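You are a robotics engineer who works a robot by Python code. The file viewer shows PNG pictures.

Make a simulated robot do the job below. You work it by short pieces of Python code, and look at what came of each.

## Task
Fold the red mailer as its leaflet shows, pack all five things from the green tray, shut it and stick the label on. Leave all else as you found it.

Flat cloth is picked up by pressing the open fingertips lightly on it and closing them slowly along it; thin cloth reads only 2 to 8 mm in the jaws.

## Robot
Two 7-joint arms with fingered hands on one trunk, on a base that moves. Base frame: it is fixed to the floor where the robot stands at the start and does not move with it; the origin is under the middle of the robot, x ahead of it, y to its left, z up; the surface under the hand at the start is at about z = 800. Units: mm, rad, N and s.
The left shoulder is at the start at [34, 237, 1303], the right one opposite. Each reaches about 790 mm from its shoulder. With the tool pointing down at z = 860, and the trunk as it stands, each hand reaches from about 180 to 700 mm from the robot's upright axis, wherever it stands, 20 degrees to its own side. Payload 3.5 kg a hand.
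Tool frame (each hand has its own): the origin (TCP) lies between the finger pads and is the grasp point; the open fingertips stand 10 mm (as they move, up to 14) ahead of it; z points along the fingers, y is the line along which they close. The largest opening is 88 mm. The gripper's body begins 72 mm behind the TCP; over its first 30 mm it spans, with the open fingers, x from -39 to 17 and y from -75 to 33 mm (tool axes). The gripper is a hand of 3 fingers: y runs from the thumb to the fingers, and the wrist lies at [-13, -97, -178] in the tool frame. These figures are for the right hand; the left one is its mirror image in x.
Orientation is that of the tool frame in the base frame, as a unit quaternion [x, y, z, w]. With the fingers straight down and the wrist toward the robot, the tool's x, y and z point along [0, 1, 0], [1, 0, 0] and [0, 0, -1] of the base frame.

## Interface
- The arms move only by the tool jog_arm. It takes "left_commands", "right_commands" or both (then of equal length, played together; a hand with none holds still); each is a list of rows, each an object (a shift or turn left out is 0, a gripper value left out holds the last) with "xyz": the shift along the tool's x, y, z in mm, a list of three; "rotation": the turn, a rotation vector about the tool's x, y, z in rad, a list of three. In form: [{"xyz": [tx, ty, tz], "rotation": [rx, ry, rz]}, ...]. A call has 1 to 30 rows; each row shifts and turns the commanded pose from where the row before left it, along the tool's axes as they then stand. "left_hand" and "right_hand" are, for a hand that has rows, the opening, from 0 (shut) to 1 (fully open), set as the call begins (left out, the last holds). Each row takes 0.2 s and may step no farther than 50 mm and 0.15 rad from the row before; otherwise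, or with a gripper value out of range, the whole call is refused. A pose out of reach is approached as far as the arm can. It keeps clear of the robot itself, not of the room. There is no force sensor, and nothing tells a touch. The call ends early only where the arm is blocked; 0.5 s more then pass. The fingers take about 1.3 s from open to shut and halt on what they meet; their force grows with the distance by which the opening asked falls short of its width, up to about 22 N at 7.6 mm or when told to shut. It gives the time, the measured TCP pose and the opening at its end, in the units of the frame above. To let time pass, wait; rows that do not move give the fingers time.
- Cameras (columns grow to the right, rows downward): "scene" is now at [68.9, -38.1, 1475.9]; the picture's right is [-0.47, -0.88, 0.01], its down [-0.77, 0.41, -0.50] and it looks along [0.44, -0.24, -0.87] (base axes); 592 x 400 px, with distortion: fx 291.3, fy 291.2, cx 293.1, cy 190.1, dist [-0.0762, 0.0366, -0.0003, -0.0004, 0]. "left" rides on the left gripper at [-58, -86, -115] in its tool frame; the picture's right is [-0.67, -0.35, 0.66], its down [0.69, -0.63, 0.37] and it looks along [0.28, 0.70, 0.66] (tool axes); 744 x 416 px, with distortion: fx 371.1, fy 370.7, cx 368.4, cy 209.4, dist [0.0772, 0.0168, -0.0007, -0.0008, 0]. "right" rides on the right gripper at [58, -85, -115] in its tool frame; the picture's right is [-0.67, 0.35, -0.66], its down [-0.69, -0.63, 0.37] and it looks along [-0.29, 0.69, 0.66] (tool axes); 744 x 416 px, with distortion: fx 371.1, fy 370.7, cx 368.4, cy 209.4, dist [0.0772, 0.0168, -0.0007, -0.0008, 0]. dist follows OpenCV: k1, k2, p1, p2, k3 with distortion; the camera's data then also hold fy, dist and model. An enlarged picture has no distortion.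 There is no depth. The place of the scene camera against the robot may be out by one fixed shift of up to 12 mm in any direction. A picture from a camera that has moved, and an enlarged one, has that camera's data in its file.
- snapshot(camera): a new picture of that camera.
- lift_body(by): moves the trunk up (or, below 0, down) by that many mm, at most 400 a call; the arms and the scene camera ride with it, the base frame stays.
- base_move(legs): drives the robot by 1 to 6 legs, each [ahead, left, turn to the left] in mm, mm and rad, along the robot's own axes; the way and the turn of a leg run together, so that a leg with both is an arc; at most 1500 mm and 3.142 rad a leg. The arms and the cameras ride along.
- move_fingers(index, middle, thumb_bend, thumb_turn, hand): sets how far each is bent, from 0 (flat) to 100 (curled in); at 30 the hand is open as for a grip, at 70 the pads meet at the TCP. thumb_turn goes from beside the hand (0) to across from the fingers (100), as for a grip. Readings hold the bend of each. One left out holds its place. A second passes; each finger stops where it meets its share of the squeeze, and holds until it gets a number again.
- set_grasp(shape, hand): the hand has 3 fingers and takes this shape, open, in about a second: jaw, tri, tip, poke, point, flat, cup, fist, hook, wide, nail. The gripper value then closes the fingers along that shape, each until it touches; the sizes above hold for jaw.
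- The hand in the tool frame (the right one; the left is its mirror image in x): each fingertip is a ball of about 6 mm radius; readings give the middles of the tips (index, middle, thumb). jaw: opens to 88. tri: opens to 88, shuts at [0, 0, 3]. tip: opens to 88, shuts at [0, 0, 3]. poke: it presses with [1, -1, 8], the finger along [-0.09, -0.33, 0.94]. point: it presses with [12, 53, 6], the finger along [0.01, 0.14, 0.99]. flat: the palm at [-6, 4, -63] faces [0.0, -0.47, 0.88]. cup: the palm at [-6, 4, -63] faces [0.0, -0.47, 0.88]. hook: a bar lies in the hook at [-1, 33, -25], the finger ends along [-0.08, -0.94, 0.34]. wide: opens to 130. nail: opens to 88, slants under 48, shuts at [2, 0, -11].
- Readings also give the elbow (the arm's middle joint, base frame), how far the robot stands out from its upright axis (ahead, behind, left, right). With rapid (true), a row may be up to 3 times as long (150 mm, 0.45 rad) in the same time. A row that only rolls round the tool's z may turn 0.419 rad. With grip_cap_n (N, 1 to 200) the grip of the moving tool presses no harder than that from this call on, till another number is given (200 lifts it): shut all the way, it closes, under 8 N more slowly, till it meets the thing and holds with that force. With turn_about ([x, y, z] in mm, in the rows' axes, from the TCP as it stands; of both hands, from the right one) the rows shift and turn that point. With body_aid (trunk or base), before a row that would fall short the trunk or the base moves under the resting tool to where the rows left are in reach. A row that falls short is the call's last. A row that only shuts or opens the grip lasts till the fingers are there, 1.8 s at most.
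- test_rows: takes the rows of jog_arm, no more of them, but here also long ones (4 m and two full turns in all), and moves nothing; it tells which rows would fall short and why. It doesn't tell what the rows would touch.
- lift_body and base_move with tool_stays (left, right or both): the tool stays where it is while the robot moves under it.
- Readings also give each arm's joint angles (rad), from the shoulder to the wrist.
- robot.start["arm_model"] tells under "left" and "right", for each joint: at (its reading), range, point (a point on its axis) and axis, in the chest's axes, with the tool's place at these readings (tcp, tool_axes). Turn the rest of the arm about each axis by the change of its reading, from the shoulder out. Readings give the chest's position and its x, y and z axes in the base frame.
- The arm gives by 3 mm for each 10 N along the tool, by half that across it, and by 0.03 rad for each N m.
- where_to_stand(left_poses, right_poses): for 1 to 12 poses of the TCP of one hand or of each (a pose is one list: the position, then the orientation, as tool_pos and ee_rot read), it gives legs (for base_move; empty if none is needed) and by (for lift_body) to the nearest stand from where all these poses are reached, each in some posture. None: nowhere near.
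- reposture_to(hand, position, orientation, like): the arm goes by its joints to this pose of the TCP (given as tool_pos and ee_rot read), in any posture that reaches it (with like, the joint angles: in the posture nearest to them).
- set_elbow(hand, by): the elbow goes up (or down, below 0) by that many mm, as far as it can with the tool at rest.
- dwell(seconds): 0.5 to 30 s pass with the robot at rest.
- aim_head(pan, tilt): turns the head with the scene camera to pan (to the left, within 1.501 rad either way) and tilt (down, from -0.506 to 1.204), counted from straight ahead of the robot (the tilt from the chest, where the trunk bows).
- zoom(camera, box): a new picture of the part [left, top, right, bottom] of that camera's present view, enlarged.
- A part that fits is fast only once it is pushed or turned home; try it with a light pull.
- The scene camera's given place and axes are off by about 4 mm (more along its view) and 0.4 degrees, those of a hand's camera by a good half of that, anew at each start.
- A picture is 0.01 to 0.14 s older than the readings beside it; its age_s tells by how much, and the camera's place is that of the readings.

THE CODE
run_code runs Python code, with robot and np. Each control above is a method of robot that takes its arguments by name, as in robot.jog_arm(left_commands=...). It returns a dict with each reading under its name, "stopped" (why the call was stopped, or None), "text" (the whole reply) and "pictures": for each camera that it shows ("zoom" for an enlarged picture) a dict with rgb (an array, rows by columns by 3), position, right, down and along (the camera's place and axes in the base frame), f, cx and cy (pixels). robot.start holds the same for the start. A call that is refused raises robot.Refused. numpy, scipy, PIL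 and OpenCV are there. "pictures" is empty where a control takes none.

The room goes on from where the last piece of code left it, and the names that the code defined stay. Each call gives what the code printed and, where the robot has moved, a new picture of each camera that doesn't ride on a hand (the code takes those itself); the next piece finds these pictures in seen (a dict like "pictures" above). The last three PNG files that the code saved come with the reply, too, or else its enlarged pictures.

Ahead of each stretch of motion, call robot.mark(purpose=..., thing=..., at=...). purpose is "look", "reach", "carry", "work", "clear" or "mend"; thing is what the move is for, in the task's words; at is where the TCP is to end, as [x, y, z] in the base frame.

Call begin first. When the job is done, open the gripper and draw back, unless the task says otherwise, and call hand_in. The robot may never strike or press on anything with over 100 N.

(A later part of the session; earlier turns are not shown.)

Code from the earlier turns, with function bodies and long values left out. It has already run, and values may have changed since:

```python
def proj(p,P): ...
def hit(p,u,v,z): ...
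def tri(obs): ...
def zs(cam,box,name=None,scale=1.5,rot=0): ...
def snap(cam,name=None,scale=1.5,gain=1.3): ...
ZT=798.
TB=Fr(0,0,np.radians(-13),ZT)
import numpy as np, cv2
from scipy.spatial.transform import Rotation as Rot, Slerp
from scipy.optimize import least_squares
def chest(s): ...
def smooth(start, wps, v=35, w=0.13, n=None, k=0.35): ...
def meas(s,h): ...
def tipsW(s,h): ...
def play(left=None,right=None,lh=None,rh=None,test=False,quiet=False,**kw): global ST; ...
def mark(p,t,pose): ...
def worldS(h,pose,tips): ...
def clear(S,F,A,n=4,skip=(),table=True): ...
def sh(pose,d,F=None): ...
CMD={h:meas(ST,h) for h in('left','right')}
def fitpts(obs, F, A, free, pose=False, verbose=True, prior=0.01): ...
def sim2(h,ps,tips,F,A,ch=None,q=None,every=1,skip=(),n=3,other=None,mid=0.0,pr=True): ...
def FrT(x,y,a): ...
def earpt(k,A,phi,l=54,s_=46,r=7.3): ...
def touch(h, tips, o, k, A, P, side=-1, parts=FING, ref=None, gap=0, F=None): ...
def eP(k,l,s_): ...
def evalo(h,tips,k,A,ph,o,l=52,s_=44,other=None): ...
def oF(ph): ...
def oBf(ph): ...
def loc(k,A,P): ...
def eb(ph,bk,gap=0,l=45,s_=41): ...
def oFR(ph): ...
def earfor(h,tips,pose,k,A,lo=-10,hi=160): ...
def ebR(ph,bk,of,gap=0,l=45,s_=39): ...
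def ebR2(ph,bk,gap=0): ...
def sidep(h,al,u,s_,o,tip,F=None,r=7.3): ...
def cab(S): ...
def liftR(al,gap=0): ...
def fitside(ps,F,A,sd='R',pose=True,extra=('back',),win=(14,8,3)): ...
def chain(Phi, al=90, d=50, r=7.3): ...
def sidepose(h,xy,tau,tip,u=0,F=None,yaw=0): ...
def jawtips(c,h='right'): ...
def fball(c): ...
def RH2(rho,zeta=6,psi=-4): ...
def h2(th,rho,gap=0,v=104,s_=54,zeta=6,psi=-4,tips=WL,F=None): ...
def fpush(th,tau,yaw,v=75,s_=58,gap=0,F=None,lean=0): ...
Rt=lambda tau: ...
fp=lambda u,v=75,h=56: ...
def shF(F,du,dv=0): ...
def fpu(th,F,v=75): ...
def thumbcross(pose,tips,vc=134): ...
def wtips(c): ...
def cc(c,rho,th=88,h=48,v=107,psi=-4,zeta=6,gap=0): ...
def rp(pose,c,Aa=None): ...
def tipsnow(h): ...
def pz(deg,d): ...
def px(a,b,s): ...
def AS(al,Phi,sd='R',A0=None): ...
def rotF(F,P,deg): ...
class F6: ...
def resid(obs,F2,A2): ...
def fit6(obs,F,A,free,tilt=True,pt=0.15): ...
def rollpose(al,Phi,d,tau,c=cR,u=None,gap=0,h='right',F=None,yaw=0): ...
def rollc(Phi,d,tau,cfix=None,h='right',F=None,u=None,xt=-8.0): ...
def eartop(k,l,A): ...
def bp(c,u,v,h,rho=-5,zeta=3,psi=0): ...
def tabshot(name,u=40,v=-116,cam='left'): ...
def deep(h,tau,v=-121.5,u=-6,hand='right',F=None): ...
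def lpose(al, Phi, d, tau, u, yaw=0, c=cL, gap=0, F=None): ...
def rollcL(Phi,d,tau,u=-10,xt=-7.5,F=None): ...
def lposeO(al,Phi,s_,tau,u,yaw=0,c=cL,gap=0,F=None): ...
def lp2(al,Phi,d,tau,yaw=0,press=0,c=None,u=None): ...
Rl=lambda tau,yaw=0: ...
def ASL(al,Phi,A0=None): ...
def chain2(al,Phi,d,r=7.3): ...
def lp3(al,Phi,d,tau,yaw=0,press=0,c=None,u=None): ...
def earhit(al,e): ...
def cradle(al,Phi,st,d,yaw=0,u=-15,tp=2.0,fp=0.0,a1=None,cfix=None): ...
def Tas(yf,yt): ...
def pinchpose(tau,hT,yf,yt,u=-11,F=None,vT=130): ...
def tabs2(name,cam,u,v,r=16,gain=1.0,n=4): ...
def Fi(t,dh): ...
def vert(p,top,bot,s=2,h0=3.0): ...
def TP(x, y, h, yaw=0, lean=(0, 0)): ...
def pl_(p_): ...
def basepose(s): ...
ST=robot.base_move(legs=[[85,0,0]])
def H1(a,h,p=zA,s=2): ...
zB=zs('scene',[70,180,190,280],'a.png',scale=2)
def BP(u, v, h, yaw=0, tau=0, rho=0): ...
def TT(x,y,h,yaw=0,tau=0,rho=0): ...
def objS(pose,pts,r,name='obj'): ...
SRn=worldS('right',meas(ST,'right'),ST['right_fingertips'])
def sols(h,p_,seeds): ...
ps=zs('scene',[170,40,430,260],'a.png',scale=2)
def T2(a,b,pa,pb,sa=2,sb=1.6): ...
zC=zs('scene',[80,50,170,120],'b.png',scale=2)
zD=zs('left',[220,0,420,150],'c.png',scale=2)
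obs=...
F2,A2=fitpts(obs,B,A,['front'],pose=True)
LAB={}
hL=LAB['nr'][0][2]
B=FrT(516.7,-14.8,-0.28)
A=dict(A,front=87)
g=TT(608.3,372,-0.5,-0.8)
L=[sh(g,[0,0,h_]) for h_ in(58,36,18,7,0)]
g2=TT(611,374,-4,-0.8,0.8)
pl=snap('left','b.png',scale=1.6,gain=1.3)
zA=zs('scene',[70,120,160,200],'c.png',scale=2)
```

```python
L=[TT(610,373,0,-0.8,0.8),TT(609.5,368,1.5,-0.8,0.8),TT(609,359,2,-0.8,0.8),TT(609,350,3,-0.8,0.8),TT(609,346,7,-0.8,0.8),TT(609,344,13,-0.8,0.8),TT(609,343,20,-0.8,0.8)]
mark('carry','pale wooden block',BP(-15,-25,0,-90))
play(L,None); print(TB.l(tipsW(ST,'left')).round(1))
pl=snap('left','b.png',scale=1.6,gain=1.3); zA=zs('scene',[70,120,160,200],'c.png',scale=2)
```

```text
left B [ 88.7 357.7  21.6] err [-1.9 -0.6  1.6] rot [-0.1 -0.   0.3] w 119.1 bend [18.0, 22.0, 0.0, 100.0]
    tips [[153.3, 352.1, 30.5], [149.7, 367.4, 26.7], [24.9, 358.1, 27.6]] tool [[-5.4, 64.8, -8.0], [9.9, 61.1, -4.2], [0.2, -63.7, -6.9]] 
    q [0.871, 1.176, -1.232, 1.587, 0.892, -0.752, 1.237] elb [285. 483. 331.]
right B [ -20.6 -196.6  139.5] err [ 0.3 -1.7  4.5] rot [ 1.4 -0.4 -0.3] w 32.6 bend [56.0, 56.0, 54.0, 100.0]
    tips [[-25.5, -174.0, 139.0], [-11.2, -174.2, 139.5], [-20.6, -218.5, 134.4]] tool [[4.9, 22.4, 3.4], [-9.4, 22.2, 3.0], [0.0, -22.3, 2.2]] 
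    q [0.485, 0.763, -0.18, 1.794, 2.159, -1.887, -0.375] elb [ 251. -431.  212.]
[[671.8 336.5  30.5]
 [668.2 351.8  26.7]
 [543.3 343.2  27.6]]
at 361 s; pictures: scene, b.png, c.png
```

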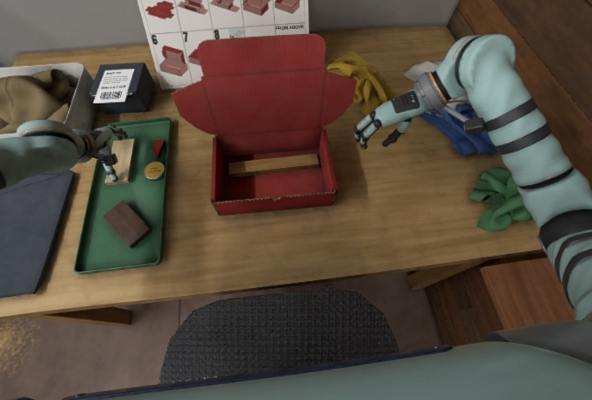

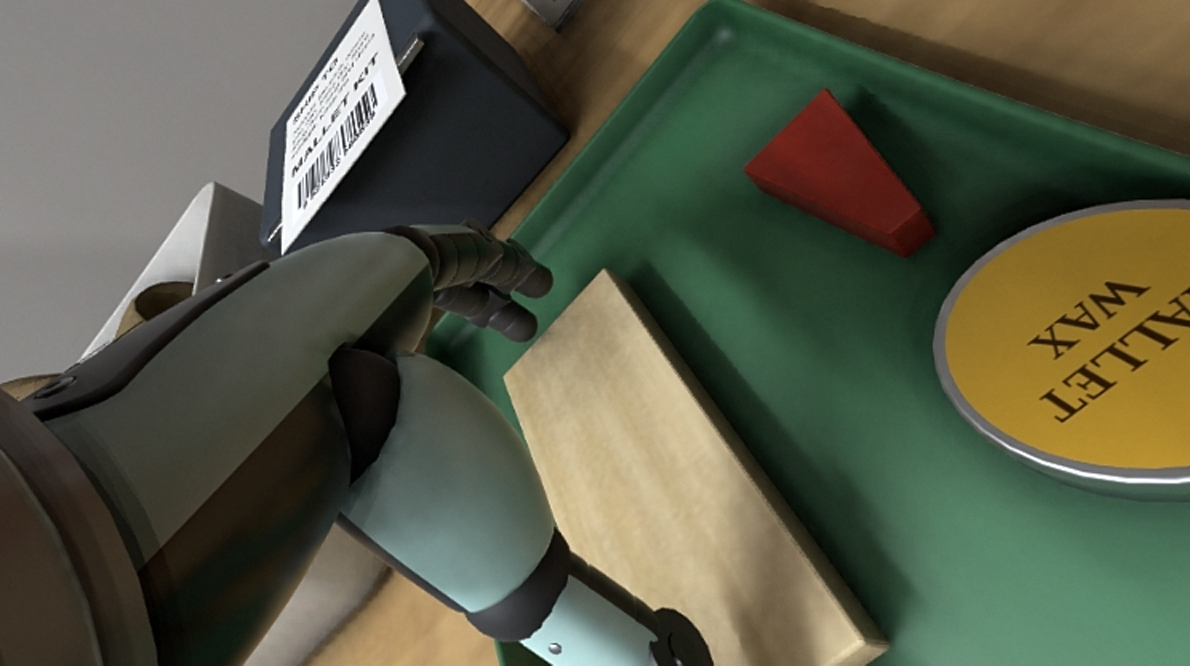

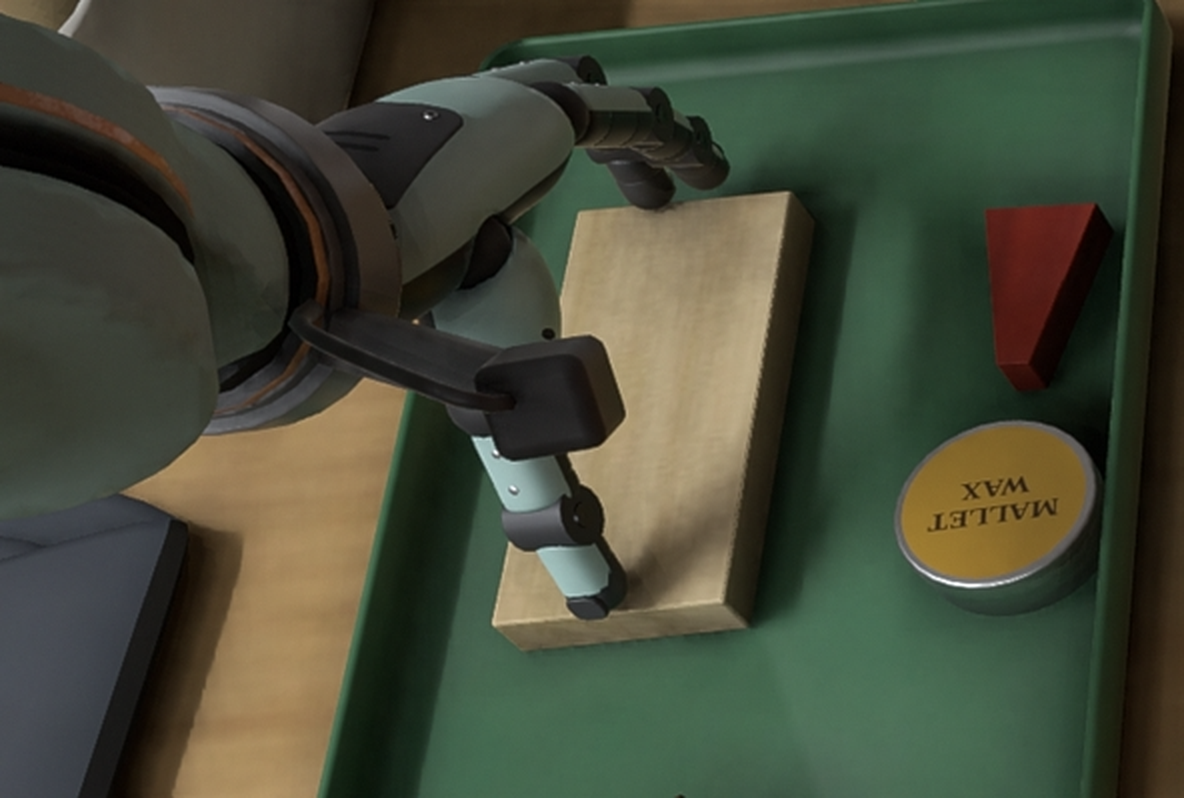

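```python
C=np.array([H1(a,14.5,zA) for a in((725,601),(493,622),(578,211),(791,191))]); print(C,C.mean(0))
d=(C[2]+C[3]-C[0]-C[1])/2; ang=np.degrees(np.arctan2(d[1],d[0])); print(ang,np.linalg.norm(d),np.linalg.norm(C[0]-C[1]))
print(T2((791,191),(604,268),zA,pl),T2((578,211),(503,376),zA,pl),T2((725,601),(868,641),zA,pl),T2((750,627),(888,647),zA,pl),T2((815,221),(613,276),zA,pl))
for u in(-18,-22,-26):
    for tau in (0,-3):
        print(u,tau,[clear(worldS('left',BP(u,-35,h_,0,tau),jawtips(74,'left')),B,A,2,skip=('indexT','middleT','thumbT'),table=False) for h_ in(12,40)])
```

```text
[[544.3 317.3]
 [544.3 369.1]
 [662.8 370.2]
 [663.6 318.7]] [603.75  343.825]
0.6023304121266437 118.9065704660597 51.80000000000001
([663.3, 318.7, 15.9], 0.8) ([656.8, 365.6, 21.7], 0.2) ([545.7, 318.7, 12.2], 0.0) ([546.3, 319.7, -1.3], 0.2) ([660.6, 317.2, 10.2], 3.5)
-18 0 [[('base:middle2', 6), ('base:index2', 6)], [('front:thumb2', 15), ('front:thumb1', 18)]]
-18 -3 [[('base:middle2', 4), ('base:index2', 4)], [('front:thumb2', 16), ('front:thumb1', 21)]]
-22 0 [[('base:middle2', 6), ('base:index2', 6)], [('front:thumb2', 11), ('front:thumb1', 14)]]
-22 -3 [[('base:middle2', 4), ('base:index2', 4)], [('front:thumb2', 12), ('front:thumb1', 17)]]
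-26 0 [[('front:thumb2', 5), ('base:middle2', 6)], [('front:thumb2', 7), ('front:thumb1', 11)]]
-26 -3 [[('base:middle2', 4), ('base:index2', 4)], [('front:thumb2', 8), ('front:thumb1', 14)]]
at 361 s; pictures: none, as the robot has not moved
```

```python
ch=chest(ST); T76=jawtips(76,'left')
for yw in(-89.4,90.6):
    g=TT(605.5,344.5,11.5,yw)
    La=smooth(CMD['left'],[TT(606,344,42,yw*0.3),TT(605.5,344.5,46,yw*0.8),TT(605.5,344.5,32,yw),g],v=20,w=0.145)
    print('yaw',yw,len(La)); q,_=sim2('left',La,T76,B,A,every=3,n=1)
    Lb=smooth(g,[sh(g,[0,0,30]),TT(570,310,110,yw*0.75),TT(505,190,135,yw*0.35),TT(495,40,125,yw*0.05),BP(-22,-35,95,0)],v=40,w=0.14)
    q,_=sim2('left',Lb,jawtips(64,'left'),B,A,every=3,n=1,q=q)
```

```text
yaw -89.4 13
0 [ 0.9   1.18 -1.27  1.56  0.96 -0.67  1.08] e0/0 elb [288. 484. 338.] wr [511. 365. 201.] [('table:middleT', 10)] 
3 [ 1.07  1.24 -1.49  1.46  1.74 -0.41 -0.01] e0/0 elb [299. 484. 373.] wr [528. 402. 218.] [('table:middleT', 27)] 
6 [ 0.94  1.15 -1.21  1.25  2.3  -0.81 -0.8 ] e0/0 elb [300. 476. 340.] wr [558. 429. 222.] [('table:middleT', 30)] 
9 [ 0.97  1.   -1.11  0.96  2.52 -1.27 -1.16] e0/0 elb [327. 446. 320.] wr [596. 442. 220.] [('table:middleT', 28)] 
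12 [ 1.01  0.81 -1.1   0.61  2.59 -1.54 -1.38] e0/0 elb [354. 400. 298.] wr [617. 441. 189.] [('table:middleT', -2)] 
0 [ 1.02  0.89 -1.1   0.75  2.59 -1.52 -1.31] e0/0 elb [348. 418. 312.] wr [616. 441. 213.] [('table:middleT', 21)] 
3 [ 1.    1.29 -1.18  1.54  2.3  -0.93 -0.73] e0/0 elb [286. 494. 377.] wr [539. 396. 284.] [('table:middleT', 92)] 
6 [ 1.18  1.37 -1.41  2.03  1.36 -0.66  0.54] e0/0 elb [283. 497. 415.] wr [461. 300. 305.] [('wingL:middle2', 55)] 
9 [ 1.18  1.04 -1.35  2.21  1.03 -1.36  1.68] e0/0 elb [348. 439. 366.] wr [413. 165. 308.] [('topL:indexT', 40)] 
12 [ 1.28  0.55 -1.4   1.98  1.18 -1.88  2.28] e0/0 elb [407. 307. 325.] wr [399.  22. 291.] [('front:thumbT', 35)] 
14 [ 1.29  0.35 -1.42  1.79  1.18 -1.92  2.35] e0/0 elb [409. 248. 310.] wr [398. -36. 273.] [('front:thumbT', 23)] 
yaw 90.6 13
0 [ 0.87  1.16 -1.21  1.59  0.88 -0.84  1.35] e0/0 elb [288. 481. 328.] wr [509. 349. 200.] [('table:middleT', 10)] 
3 [ 0.87  1.09 -1.14  1.64  0.94 -1.31  1.88] e0/0 elb [298. 469. 318.] wr [515. 309. 218.] [('table:middleT', 26)] 
6 [ 0.91  0.98 -1.1   1.57  1.11 -1.73  2.34] e0/0 elb [320. 444. 303.] wr [537. 275. 222.] [('table:middleT', 30)] 
9 [ 0.96  0.84 -1.07  1.39  1.34 -2.06  2.78] e0/0 elb [343. 411. 291.] wr [572. 253. 220.] [('table:middleT', 28)] 
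12 [ 0.97  0.72 -1.07  1.18  1.38 -2.1   2.94] e0/0 elb [354. 381. 275.] wr [594. 247. 189.] [('table:middleT', -2)] 
0 [ 1.    0.77 -1.09  1.24  1.46 -2.15  2.97] e2/0 elb [356. 390. 289.] wr [595. 249. 213.] [('table:middleT', 21)] 
3 [ 1.13  1.02 -1.25  1.78  1.56 -2.15  2.93] e0/0 elb [345. 438. 352.] wr [518. 219. 284.] [('wingL:cam', 28)] 
6 [ 1.15  1.02 -1.29  2.09  1.47 -2.15  2.81] e0/0 elb [349. 436. 357.] wr [445. 170. 305.] [('wingL:index1', 87)] 
9 [ 1.19  0.82 -1.31  2.16  1.37 -2.13  2.62] e0/0 elb [378. 387. 337.] wr [405. 102. 308.] [('topL:thumbT', 42)] 
12 [ 1.23  0.51 -1.35  1.96  1.23 -2.02  2.38] e0/0 elb [403. 300. 309.] wr [397.  13. 291.] [('front:thumbT', 35)] 
14 [ 1.24  0.34 -1.37  1.79  1.16 -1.96  2.32] e0/0 elb [404. 250. 297.] wr [398. -36. 273.] [('front:thumbT', 23)]
at 361 s; pictures: none, as the robot has not moved
```

```python
yw=-89.4; g=TT(605.5,344.8,11.5,yw)
La=smooth(CMD['left'],[TT(607,344,38,yw*0.25),TT(605.5,344.5,44,yw*0.75),TT(605.5,344.8,30,yw),g],v=20,w=0.145)
mark('mend','pale wooden block',g)
play(La,None,lh=(78-13)/131); print(TB.l(tipsW(ST,'left')).round(1))
if not ST['stopped']: play([g],None,lh=0.0,quiet=True); print(TB.l(tipsW(ST,'left')).round(1),ST['left_width'],TB.l(meas(ST,'left')[0]).round(1))
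pl=snap('left','b.png',scale=1.6,gain=1.3); zA=zs('scene',[70,120,160,200],'c.png',scale=2)
```

```text
left B [ 86.2 357.5  14.8] err [-0.9 -2.5  3.3] rot [-0.3 -0.3  0.1] w 62.9 bend [41.0, 42.0, 41.0, 99.0]
    tips [[81.6, 318.7, 13.0], [97.4, 320.7, 12.0], [86.0, 397.2, 13.3]] tool [[-5.2, 38.7, 2.0], [10.6, 37.0, 3.1], [0.5, -39.7, 1.3]] 
    q [0.974, 0.833, -0.998, 0.668, 2.524, -1.555, -1.344] elb [346. 404. 293.]
right B [ -22.3 -198.7  141.1] err [-1.4 -3.8  6.1] rot [ 1.6 -0.5 -0.3] w 32.6 bend [56.0, 56.0, 54.0, 100.0]
    tips [[-27.2, -176.0, 140.6], [-12.9, -176.3, 141.1], [-22.2, -220.5, 136.0]] tool [[4.9, 22.4, 3.4], [-9.4, 22.2, 3.0], [0.0, -22.3, 2.2]] 
    q [0.485, 0.763, -0.18, 1.794, 2.159, -1.887, -0.375] elb [ 249. -430.  212.]
[[599.9 303.5  13. ]
 [615.7 305.4  12. ]
 [604.6 382.   13.3]]
[[599.6 311.4  12. ]
 [615.4 310.1  12.1]
 [604.2 376.   13.2]] 51.9 [604.6 342.2  15.1]
at 365 s; pictures: scene, b.png, c.png
```

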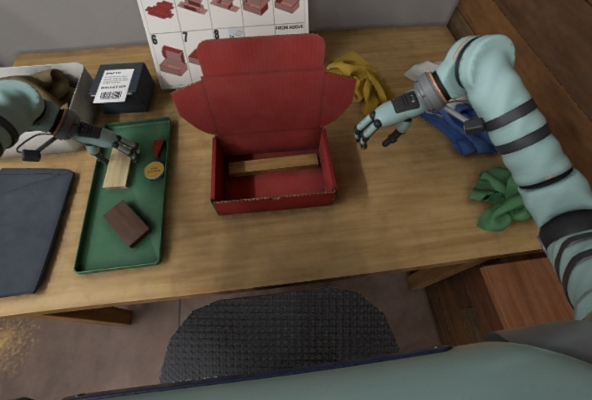

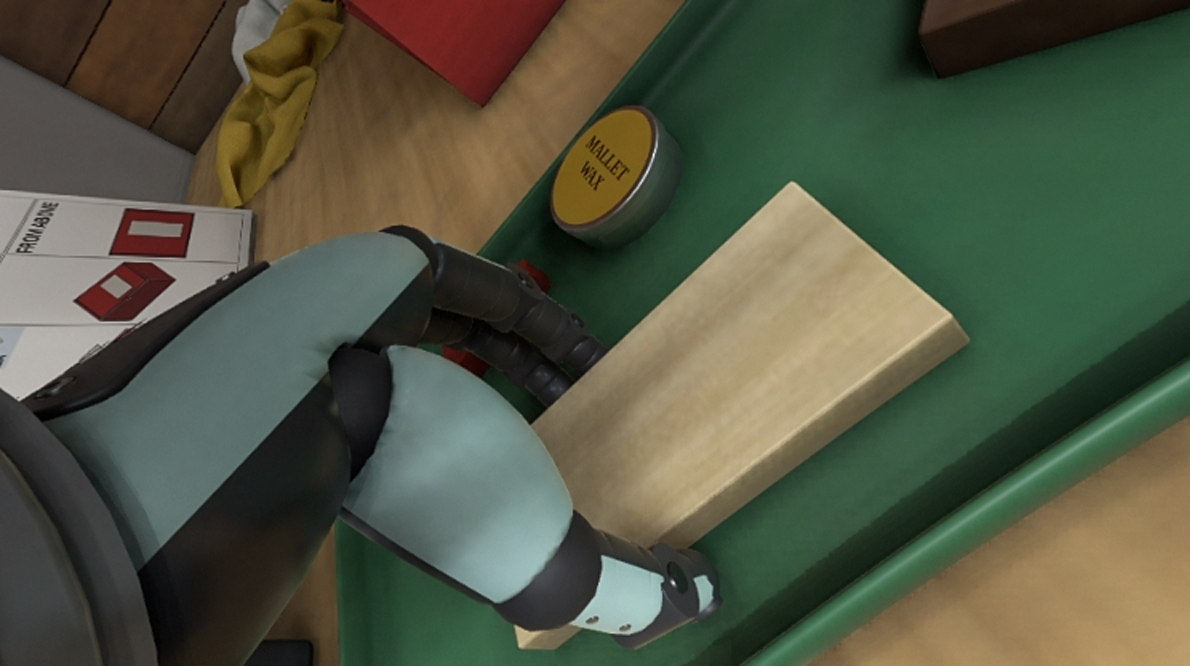

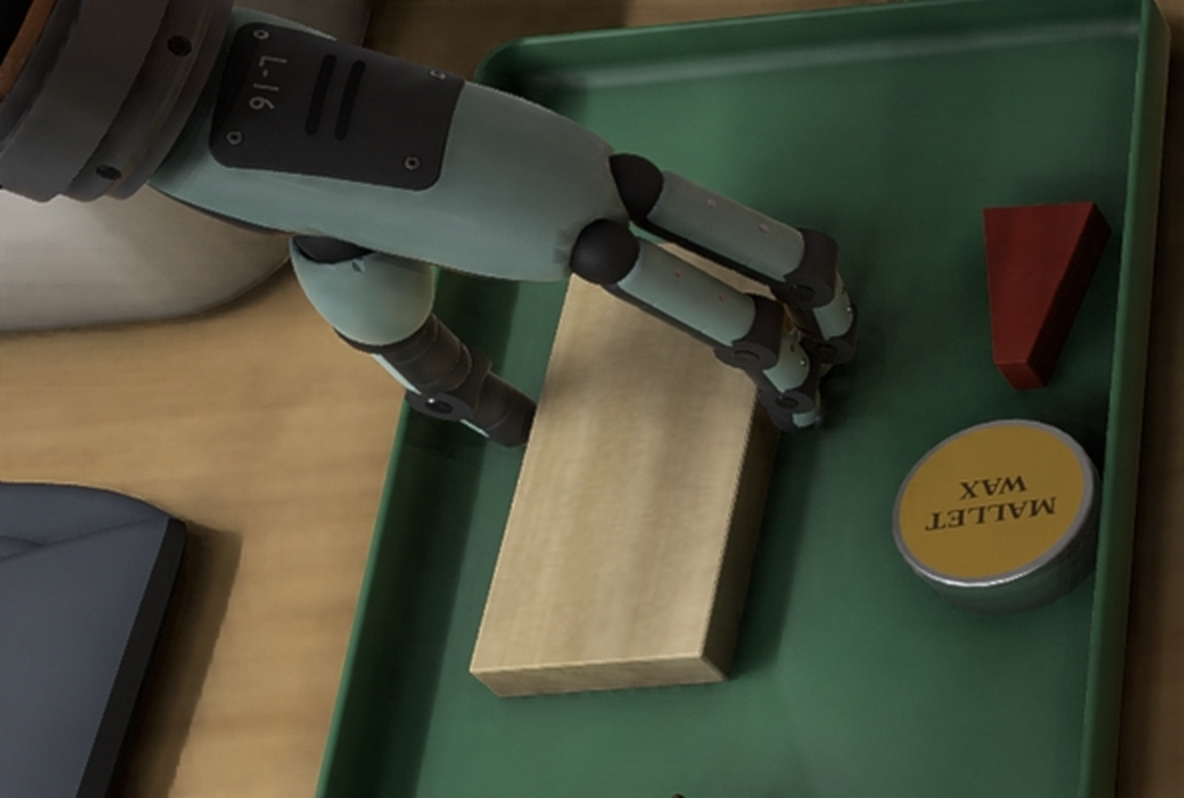

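```python
n1,n2=np.array(H1((470,668),14.5,zA)),np.array(H1((702,653),14.5,zA)); print(n1,n2)
m=meas(ST,'left'); cW=TB.w([(n1[0]+n2[0])/2+59.5,(n1[1]+n2[1])/2+0.6,8.3]); off=m[1].T@(cW-m[0]); print('centre in tool',off.round(1))
g=CMD['left']
def place(u,v,h,off,yaw=0): p_=BP(u,v,h,yaw); return (p_[0]-p_[1]@np.array([off[0],off[1],0]),p_[1])
hov=place(-23,-36,96,off)
Lb=[sh(g,[0,0,5]),sh(g,[0,0,16])]+smooth(sh(g,[0,0,16]),[TT(598,338,60,yw*0.95),TT(565,300,112,yw*0.72),TT(510,190,132,yw*0.35),TT(497,50,122,yw*0.06),hov],v=42,w=0.14)
q,_=sim2('left',Lb,jawtips(64,'left'),B,A,every=2,n=1,other=SRn)
blk=[off+[x,y,0] for x in(-55,0,55) for y in(-22,22)]
print([clear(objS(p_,blk,7),B,A,1,table=False)[0][1] for p_ in Lb])
play(Lb,None)
ps=zs('scene',[170,40,430,260],'a.png',scale=2); pl=snap('left','b.png',scale=1.6,gain=1.5); pr_=snap('right','c.png',scale=1.4,gain=1.5)
```

```text
[532.2 371.5] [530.4 319.9]
centre in tool [-13.8  -4.3   6.7]
0 [ 0.99  0.81 -1.    0.63  2.52 -1.57 -1.35] e0/0 elb [351. 401. 296.] wr [617. 442. 194.] [('table:middleT', 2)] ('index2', 'middle2', 495)
2 [ 0.96  0.96 -1.01  0.91  2.5  -1.47 -1.19] e0/0 elb [332. 436. 315.] wr [606. 437. 229.] [('table:middleT', 37)] ('index2', 'middle2', 481)
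4 [ 0.92  1.21 -1.04  1.43  2.32 -1.09 -0.81] e0/0 elb [289. 485. 353.] wr [554. 406. 275.] [('table:middleT', 82)] ('index2', 'middle2', 444)
6 [ 0.98  1.34 -1.17  1.79  1.92 -0.76 -0.24] e0/0 elb [273. 500. 386.] wr [502. 353. 296.] [('wingL:index2', 71)] ('index2', 'middle2', 400)
8 [ 1.05  1.33 -1.25  2.07  1.28 -0.79  0.7 ] e0/0 elb [281. 496. 392.] wr [455. 284. 305.] [('wingL:middle2', 49)] ('index2', 'middle2', 350)
10 [ 1.06  1.11 -1.23  2.2   1.05 -1.27  1.46] e0/0 elb [324. 459. 355.] wr [421. 193. 306.] [('topL:indexT', 42)] ('index1', 'middle2', 287)
12 [ 1.14  0.76 -1.28  2.12  1.1  -1.77  2.02] e0/0 elb [378. 373. 317.] wr [404.  88. 299.] [('front:thumbT', 44)] ('cam', 'index1', 195)
14 [ 1.19  0.44 -1.33  1.89  1.14 -1.95  2.26] e0/0 elb [399. 283. 293.] wr [401.  -4. 279.] [('front:thumbT', 29)] ('cam', 'index1', 111)
15 [ 1.2   0.38 -1.33  1.82  1.14 -1.97  2.29] e0/0 elb [400. 263. 289.] wr [401. -24. 274.] [('front:thumbT', 27)] ('cam', 'index1', 94)
[200, 195, 179, 154, 134, 115, 97, 75, 52, 40, 40, 36, 32, 36, 32, 22]
left B [-18.7 -22.3  97.3] err [-0.  -0.1  1.3] rot [0.2 0.  0.4] w 41.3 bend [50.0, 50.0, 55.0, 100.0]
    tips [[9.4, -27.3, 94.3], [9.7, -11.7, 94.2], [-48.7, -22.6, 95.8]] tool [[-5.1, 28.1, 3.0], [10.4, 28.5, 3.1], [-0.1, -30.0, 1.5]] 
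    q [1.148, 0.365, -1.272, 1.841, 1.14, -2.039, 2.271] elb [393. 266. 274.]
right B [ -20.8 -198.8  139.8] err [ 0.1 -3.9  4.8] rot [ 1.6 -0.4 -0.3] w 32.6 bend [56.0, 56.0, 54.0, 100.0]
    tips [[-25.7, -176.2, 139.3], [-11.4, -176.4, 139.8], [-20.8, -220.7, 134.7]] tool [[4.9, 22.4, 3.4], [-9.4, 22.2, 3.0], [0.0, -22.3, 2.2]] 
    q [0.487, 0.766, -0.178, 1.799, 2.162, -1.887, -0.37] elb [ 252. -432.  215.]
at 369 s; pictures: scene, a.png, b.png, c.png
```

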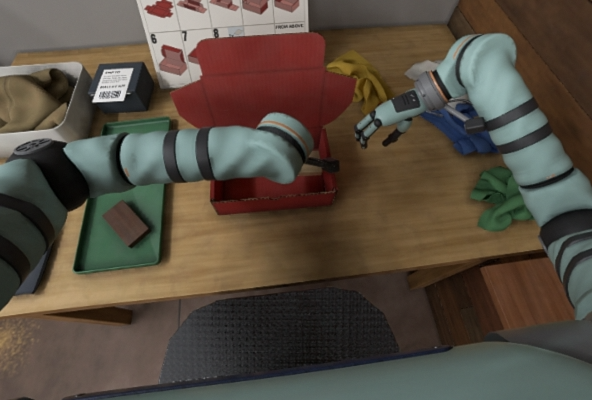

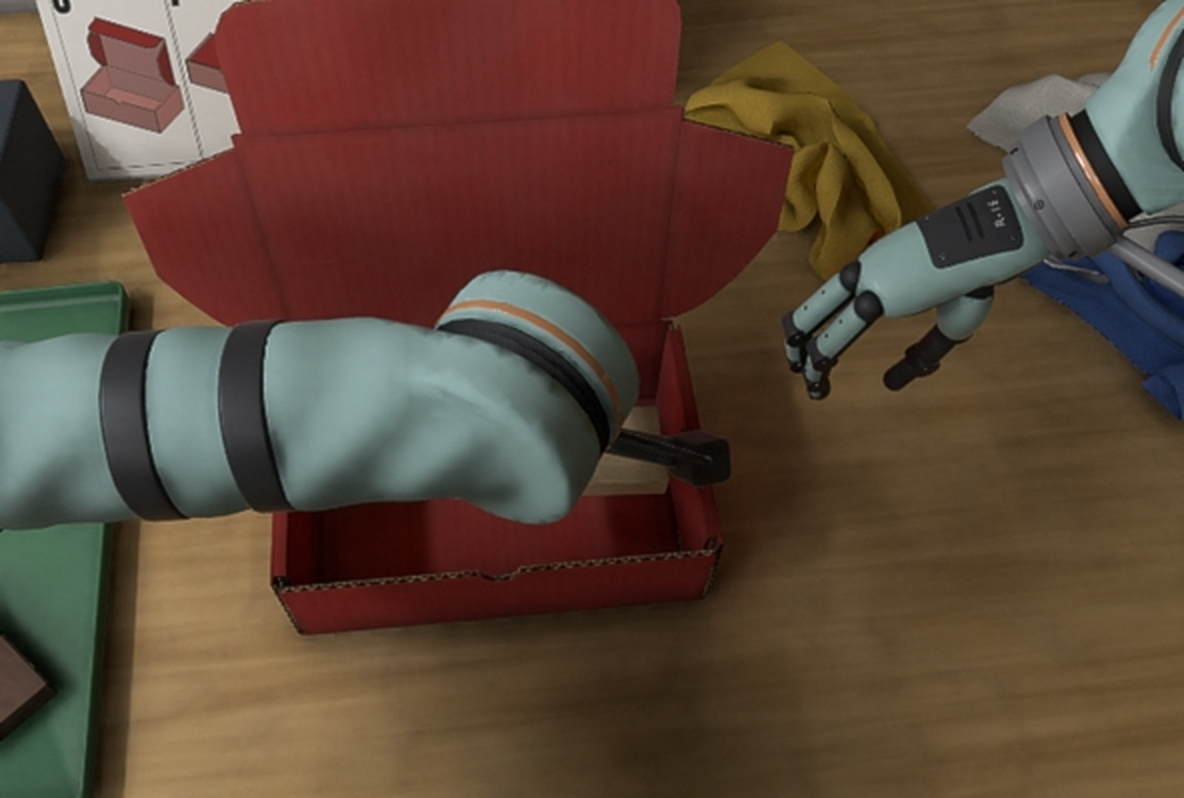

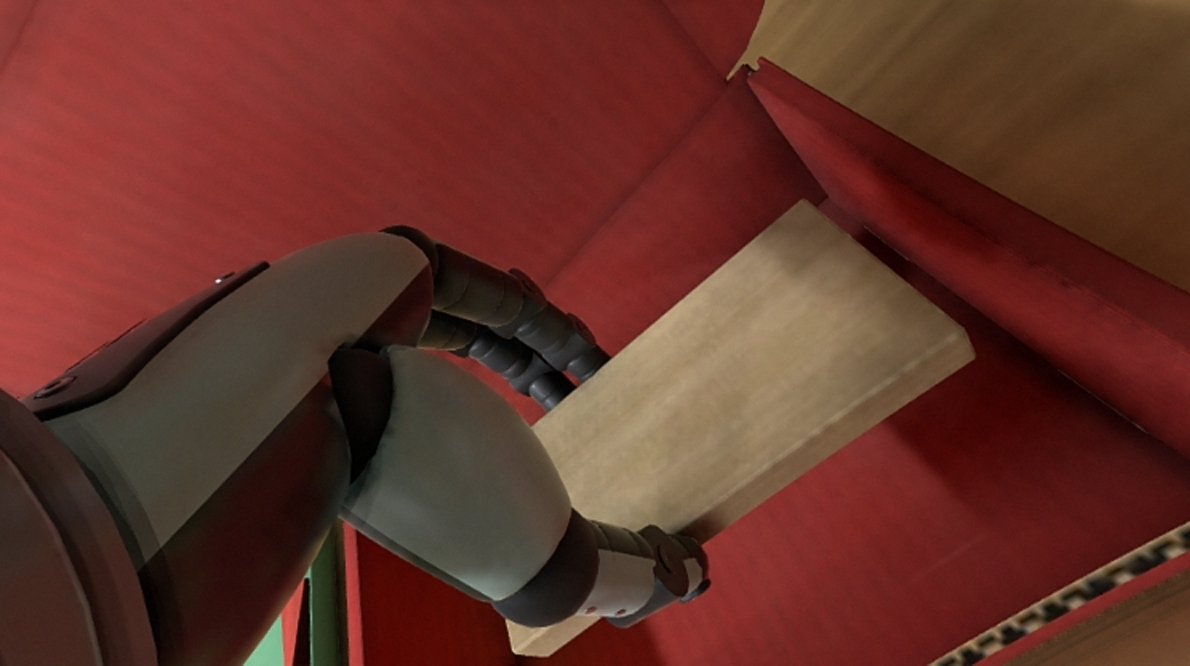

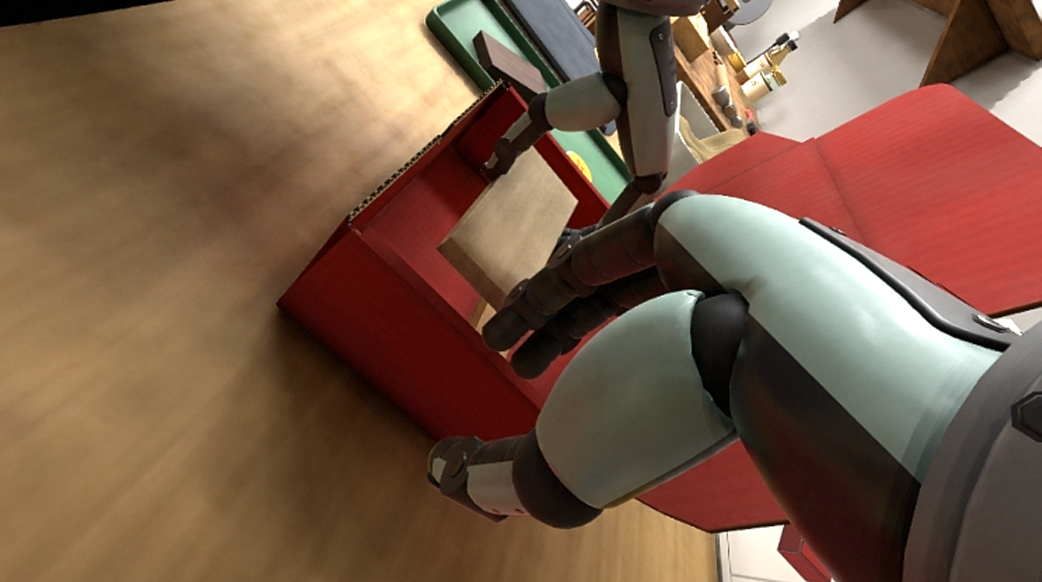

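```python
C=np.array([H1(a,17,zB) for a in((543,156),(375,287),(587,523),(754,380))]); cD=C.mean(0)
dl=(C[0]+C[1]-C[2]-C[3])/2; dw=(C[0]+C[3]-C[1]-C[2])/2; yD=np.degrees(np.arctan2(dl[1],dl[0]))-90; print(C,cD,np.linalg.norm(dl),np.linalg.norm(dw),yD)
pB=BP(-23.5,-22,13,0)
L1=[BP(-20.5,-22,80,0),BP(-22.5,-22,54,0),BP(-23.5,-22,32,0),BP(-23.5,-22,19,0),pB,pB]
play(L1,None)
pl=snap('left','b.png',scale=1.6,gain=1.5)
gD=TT(cD[0]+1,cD[1]+1.5,11.5,yD)
L2=[pB,sh(pB,[0,0,9]),sh(pB,[1,0,34])]+smooth(sh(pB,[1,0,34]),[BP(-19,-16,84,0),BP(-22,40,116,-6),TT(470,170,116,-26),TT(cD[0]+3,cD[1]-12,72,yD+3),sh(gD,[0,0,36])],v=42,w=0.13)
q,_=sim2('left',L2+[gD],jawtips(72,'left'),B,A,every=1,n=1,other=SRn)
```

```text
[[493.1 318.1]
 [457.9 356.6]
 [384.9 290.7]
 [419.7 252.8]] [438.9  304.55] 98.29343823470622 51.809651610486604 -48.134103250472016
left B [-25.6 -22.8  21.4] err [-2.1 -0.8  8.4] rot [ 0.4 -1.2  0.2] w 41.7 bend [50.0, 49.0, 55.0, 100.0]
    tips [[2.6, -27.8, 18.9], [3.0, -12.3, 19.0], [-55.9, -22.1, 18.7]] tool [[-5.1, 28.1, 3.0], [10.4, 28.5, 3.1], [0.8, -30.4, 2.1]] 
    q [1.049, 0.316, -1.401, 1.691, 0.88, -1.82, 2.213] elb [374. 259. 242.]
right B [ -23.7 -199.6  141.3] err [-2.8 -4.7  6.3] rot [ 1.6 -0.5 -0.3] w 32.6 bend [56.0, 56.0, 54.0, 100.0]
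    tips [[-28.6, -177.0, 140.8], [-14.3, -177.2, 141.3], [-23.7, -221.4, 136.2]] tool [[4.9, 22.4, 3.4], [-9.4, 22.2, 3.0], [0.0, -22.3, 2.2]] 
    q [0.485, 0.759, -0.18, 1.789, 2.157, -1.887, -0.379] elb [ 251. -430.  214.]
0 [ 1.05  0.31 -1.41  1.65  0.87 -1.76  2.18] e0/0 elb [370. 258. 243.] wr [396. -23. 191.] [('base:middleT', -3)] ('cam', 'index2', 95)
1 [ 1.06  0.32 -1.4   1.68  0.9  -1.79  2.19] e0/0 elb [372. 259. 246.] wr [396. -23. 200.] [('base:middleT', 6)] ('cam', 'index2', 93)
2 [ 1.08  0.34 -1.35  1.73  0.96 -1.86  2.2 ] e0/0 elb [377. 262. 254.] wr [397. -23. 225.] [('front:thumb2', 11)] ('cam', 'index2', 89)
3 [ 1.1   0.36 -1.31  1.78  1.03 -1.93  2.21] e0/0 elb [382. 267. 263.] wr [400. -20. 249.] [('front:thumb2', 16)] ('cam', 'index1', 93)
4 [ 1.12  0.48 -1.27  1.92  1.09 -1.94  2.17] e0/0 elb [385. 299. 279.] wr [400.  12. 276.] [('front:thumbT', 23)] ('cam', 'index1', 124)
5 [ 1.1   0.63 -1.25  2.05  1.1  -1.86  2.05] e0/0 elb [378. 343. 293.] wr [399.  56. 291.] [('front:thumbT', 32)] ('cam', 'index1', 168)
6 [ 1.06  0.79 -1.23  2.16  1.05 -1.71  1.89] e0/0 elb [359. 389. 305.] wr [395. 104. 294.] [('front:thumbT', 32)] ('cam', 'index1', 215)
7 [ 1.01  0.96 -1.21  2.24  1.   -1.52  1.7 ] e0/0 elb [333. 432. 320.] wr [392. 152. 294.] [('topL:middleT', 25)] ('index1', 'middle2', 256)
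8 [ 0.96  1.13 -1.2   2.28  0.97 -1.29  1.48] e0/0 elb [301. 469. 340.] wr [389. 200. 292.] [('topL:indexT', 32)] ('index1', 'middle2', 292)
9 [ 0.9   1.29 -1.2   2.29  0.95 -1.05  1.24] e0/0 elb [268. 497. 362.] wr [387. 247. 286.] [('topL:indexT', 57)] ('index1', 'index2', 328)
10 [ 0.85  1.42 -1.23  2.25  0.95 -0.79  0.98] e0/0 elb [240. 515. 383.] wr [385. 292. 274.] [('table:middleT', 82)] ('index2', 'index2', 364)
11 [ 0.85  1.52 -1.3   2.19  1.03 -0.55  0.65] e0/0 elb [220. 524. 403.] wr [383. 336. 260.] [('table:middleT', 68)] ('index2', 'index2', 400)
12 [ 0.91  1.57 -1.47  2.1   1.27 -0.34  0.19] e0/0 elb [213. 526. 417.] wr [383. 376. 241.] [('table:middleT', 49)] ('index2', 'index2', 434)
13 [ 0.93  1.55 -1.54  2.04  1.39 -0.28 -0.01] e0/0 elb [217. 525. 414.] wr [385. 387. 225.] [('table:middleT', 33)] ('index2', 'index2', 445)
14 [ 0.86  1.47 -1.54  1.96  1.28 -0.22  0.03] e0/0 elb [226. 521. 388.] wr [385. 387. 189.] [('table:middleT', -3)] ('index1', 'index2', 453)
at 371 s; pictures: scene, b.png
```

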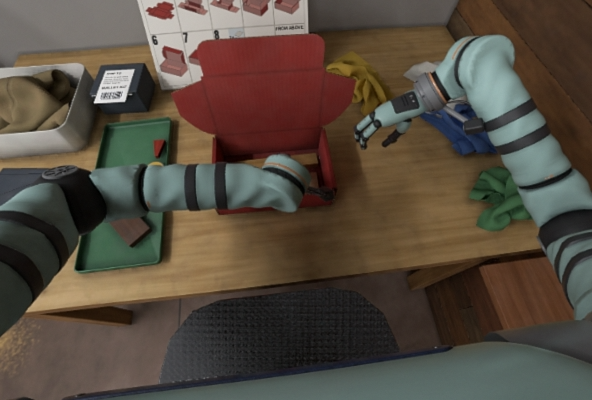

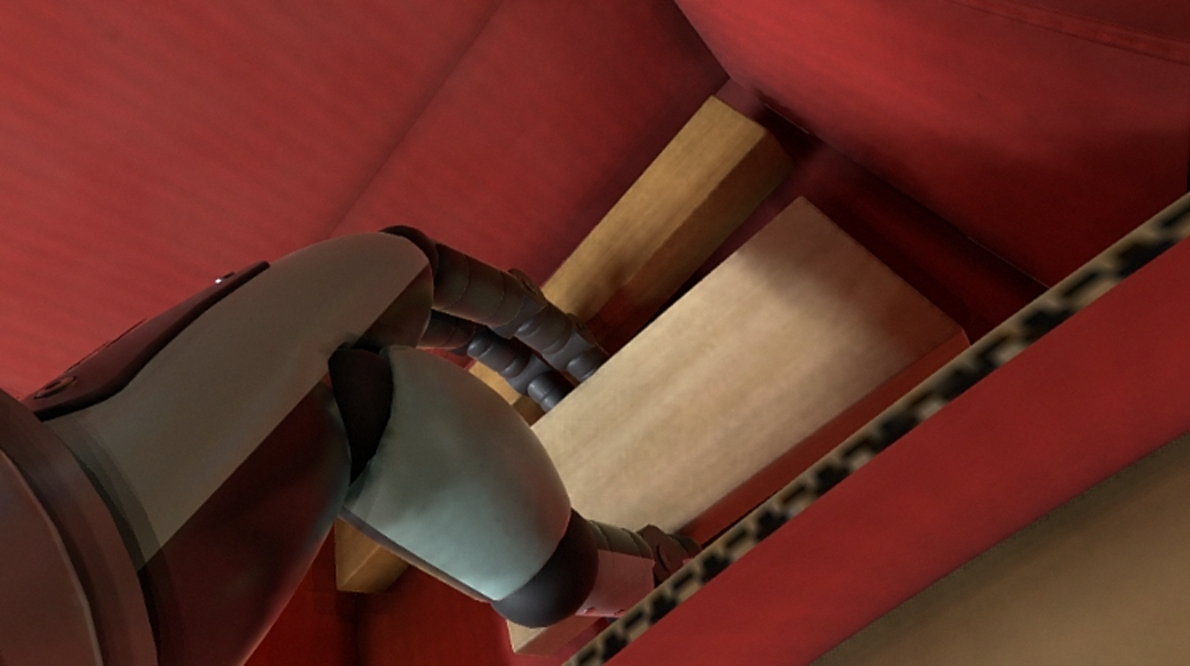

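```python
def pnp(p,pix,obj,s,x0):
    pix=np.array([px(*a,s) for a in pix]); obj=np.array(obj,float)
    f=lambda x:np.r_[(proj(p,B.w(obj@Rot.from_rotvec(x[3:]/100).as_matrix().T+x[:3]))-pix).ravel(),x[3:]*0.02]
    r=least_squares(f,np.r_[x0,0,0,0]); print('c',r.x[:3].round(1),'rot',np.degrees(r.x[3:]/100).round(1),'res',r.fun[:-3].round(1)); return r.x
x=pnp(pl,[(803,198),(962,325),(508,621),(515,652)],[[26,-59.5,0],[-26,-59.5,0],[-26,59.5,0],[-26,59.5,-12.5]],1.6,[-26,-36,15])
print(clear(worldS('left',meas(ST,'left'),ST['left_fingertips']),B,A,4,table=False))
print([B.l(hit(pl,*px(*a,1.6),ZT+h_)).round(1) for a,h_ in(((712,96),19.7),((769,131),19.7),((793,166),2.2),((337,590),2.2))])
pr_=snap('right','c.png',scale=1.4,gain=1.5)
```

```text
c [-30.9 -57.8  33.6] rot [ 44.7 -16.1  10. ] res [-3.1  0.9  2.6  0.1  1.8  3.  -2.1 -3.9]
[('front:thumb1', 8), ('base:thumbT', 8), ('front:thumb2', 8), ('base:middleT', 8)]
[array([  46.9, -103.1,   19.7]), array([  17.4, -104.4,   19.7]), array([  19.5, -104. ,    2.2]), array([ 32.5, 129.1,   2.2])]
at 371 s; pictures: c.png
```

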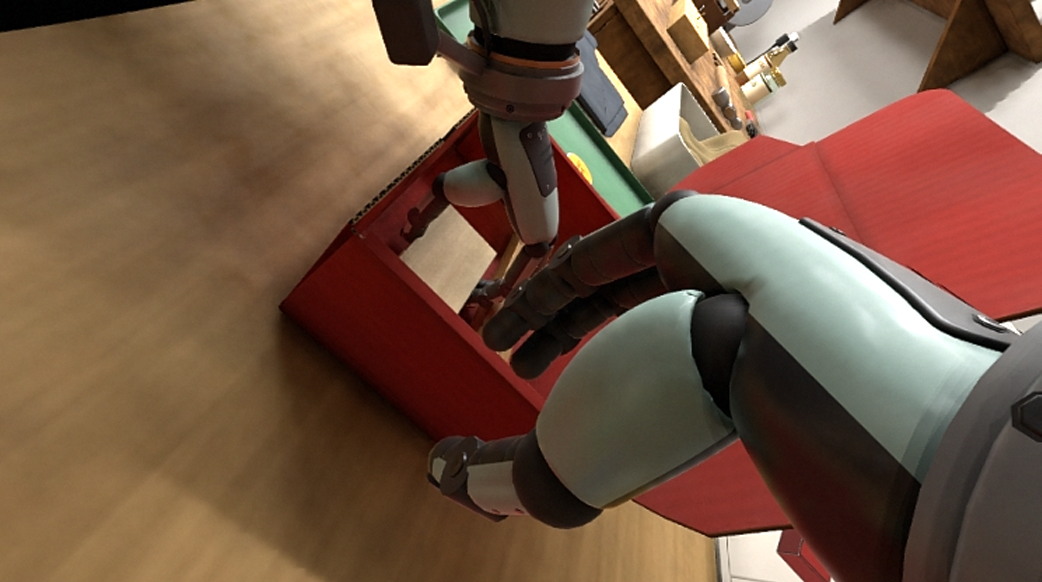

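```python
for h_ in (12,14.7,17,20,23):
    P=[B.l(hit(pl,*px(*a,1.6),ZT+h_)) for a in((803,198),(962,325),(508,621))]; Q=B.l(hit(pl,*px(515,652,1.6),ZT+h_-12.5))
    print(h_,[p_.round(1)[:2].tolist() for p_ in P],Q.round(1),round(np.linalg.norm(P[0]-P[1]),1),round(np.linalg.norm(P[2]-P[1]),1))
print(T2((448,205),(508,621),pr_,pl,1.4,1.6), B.l(TB.w(T2((448,205),(508,621),pr_,pl,1.4,1.6)[0])))
```

```text
12 [[-1.0, -97.8], [-52.5, -97.0], [-36.9, 33.9]] [-38.1  45.9  -0.5] 51.6 131.8
14.7 [[-3.5, -97.4], [-53.9, -96.7], [-38.5, 31.3]] [-39.6  43.3   2.2] 50.4 128.9
17 [[-5.6, -97.1], [-55.0, -96.4], [-40.0, 29.1]] [-40.9  41.1   4.5] 49.4 126.3
20 [[-8.3, -96.8], [-56.5, -96.0], [-41.8, 26.2]] [-42.5  38.2   7.5] 48.2 123.1
23 [[-11.1, -96.4], [-58.0, -95.6], [-43.7, 23.3]] [-44.2  35.3  10.5] 46.9 119.8
([469.0, 3.2, 25.6], 2.6) [-47.787  17.767  25.6  ]
at 371 s; pictures: none, as the robot has not moved
```

```python
pB=BP(-23.5,-22,20,0)
L2=[pB,pB,sh(pB,[0,0,8]),sh(pB,[1,0,30])]+smooth(sh(pB,[1,0,30]),[BP(-19,-16,86,0),BP(-22,40,116,-6),TT(470,170,116,-26),TT(cD[0]+3,cD[1]-12,74,yD+3),sh(gD,[0,0,38])],v=42,w=0.13)
mark('reach','dark wooden block',gD)
play(L2,None,lh=(74-13)/131); print(TB.l(tipsW(ST,'left')).round(1))
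ps=zs('scene',[170,40,430,260],'a.png',scale=2); pl=snap('left','b.png',scale=1.6,gain=1.5)
```

```text
left B [-79.3 319.7  49.1] err [-0.9 -0.8 -0.4] rot [0.  0.2 0.4] w 60.7 bend [43.0, 43.0, 42.0, 99.0]
    tips [[-58.1, 290.3, 46.0], [-48.7, 299.3, 46.2], [-104.0, 347.1, 47.3]] tool [[-4.3, 36.0, 3.0], [8.7, 35.7, 2.8], [0.3, -36.9, 1.9]] 
    q [0.878, 1.571, -1.475, 2.075, 1.349, -0.3, 0.042] elb [214. 524. 414.]
right B [ -20.7 -196.2  140. ] err [ 0.1 -1.3  5. ] rot [ 1.4 -0.4 -0.3] w 32.6 bend [56.0, 56.0, 54.0, 100.0]
    tips [[-25.6, -173.5, 139.5], [-11.3, -173.7, 140.0], [-20.7, -218.0, 134.9]] tool [[4.9, 22.4, 3.4], [-9.4, 22.2, 3.0], [0.0, -22.3, 2.2]] 
    q [0.485, 0.761, -0.18, 1.791, 2.157, -1.887, -0.377] elb [ 251. -430.  215.]
[[460.  275.8  46. ]
 [469.4 284.7  46.2]
 [414.4 332.8  47.3]]
at 375 s; pictures: scene, a.png, b.png
```

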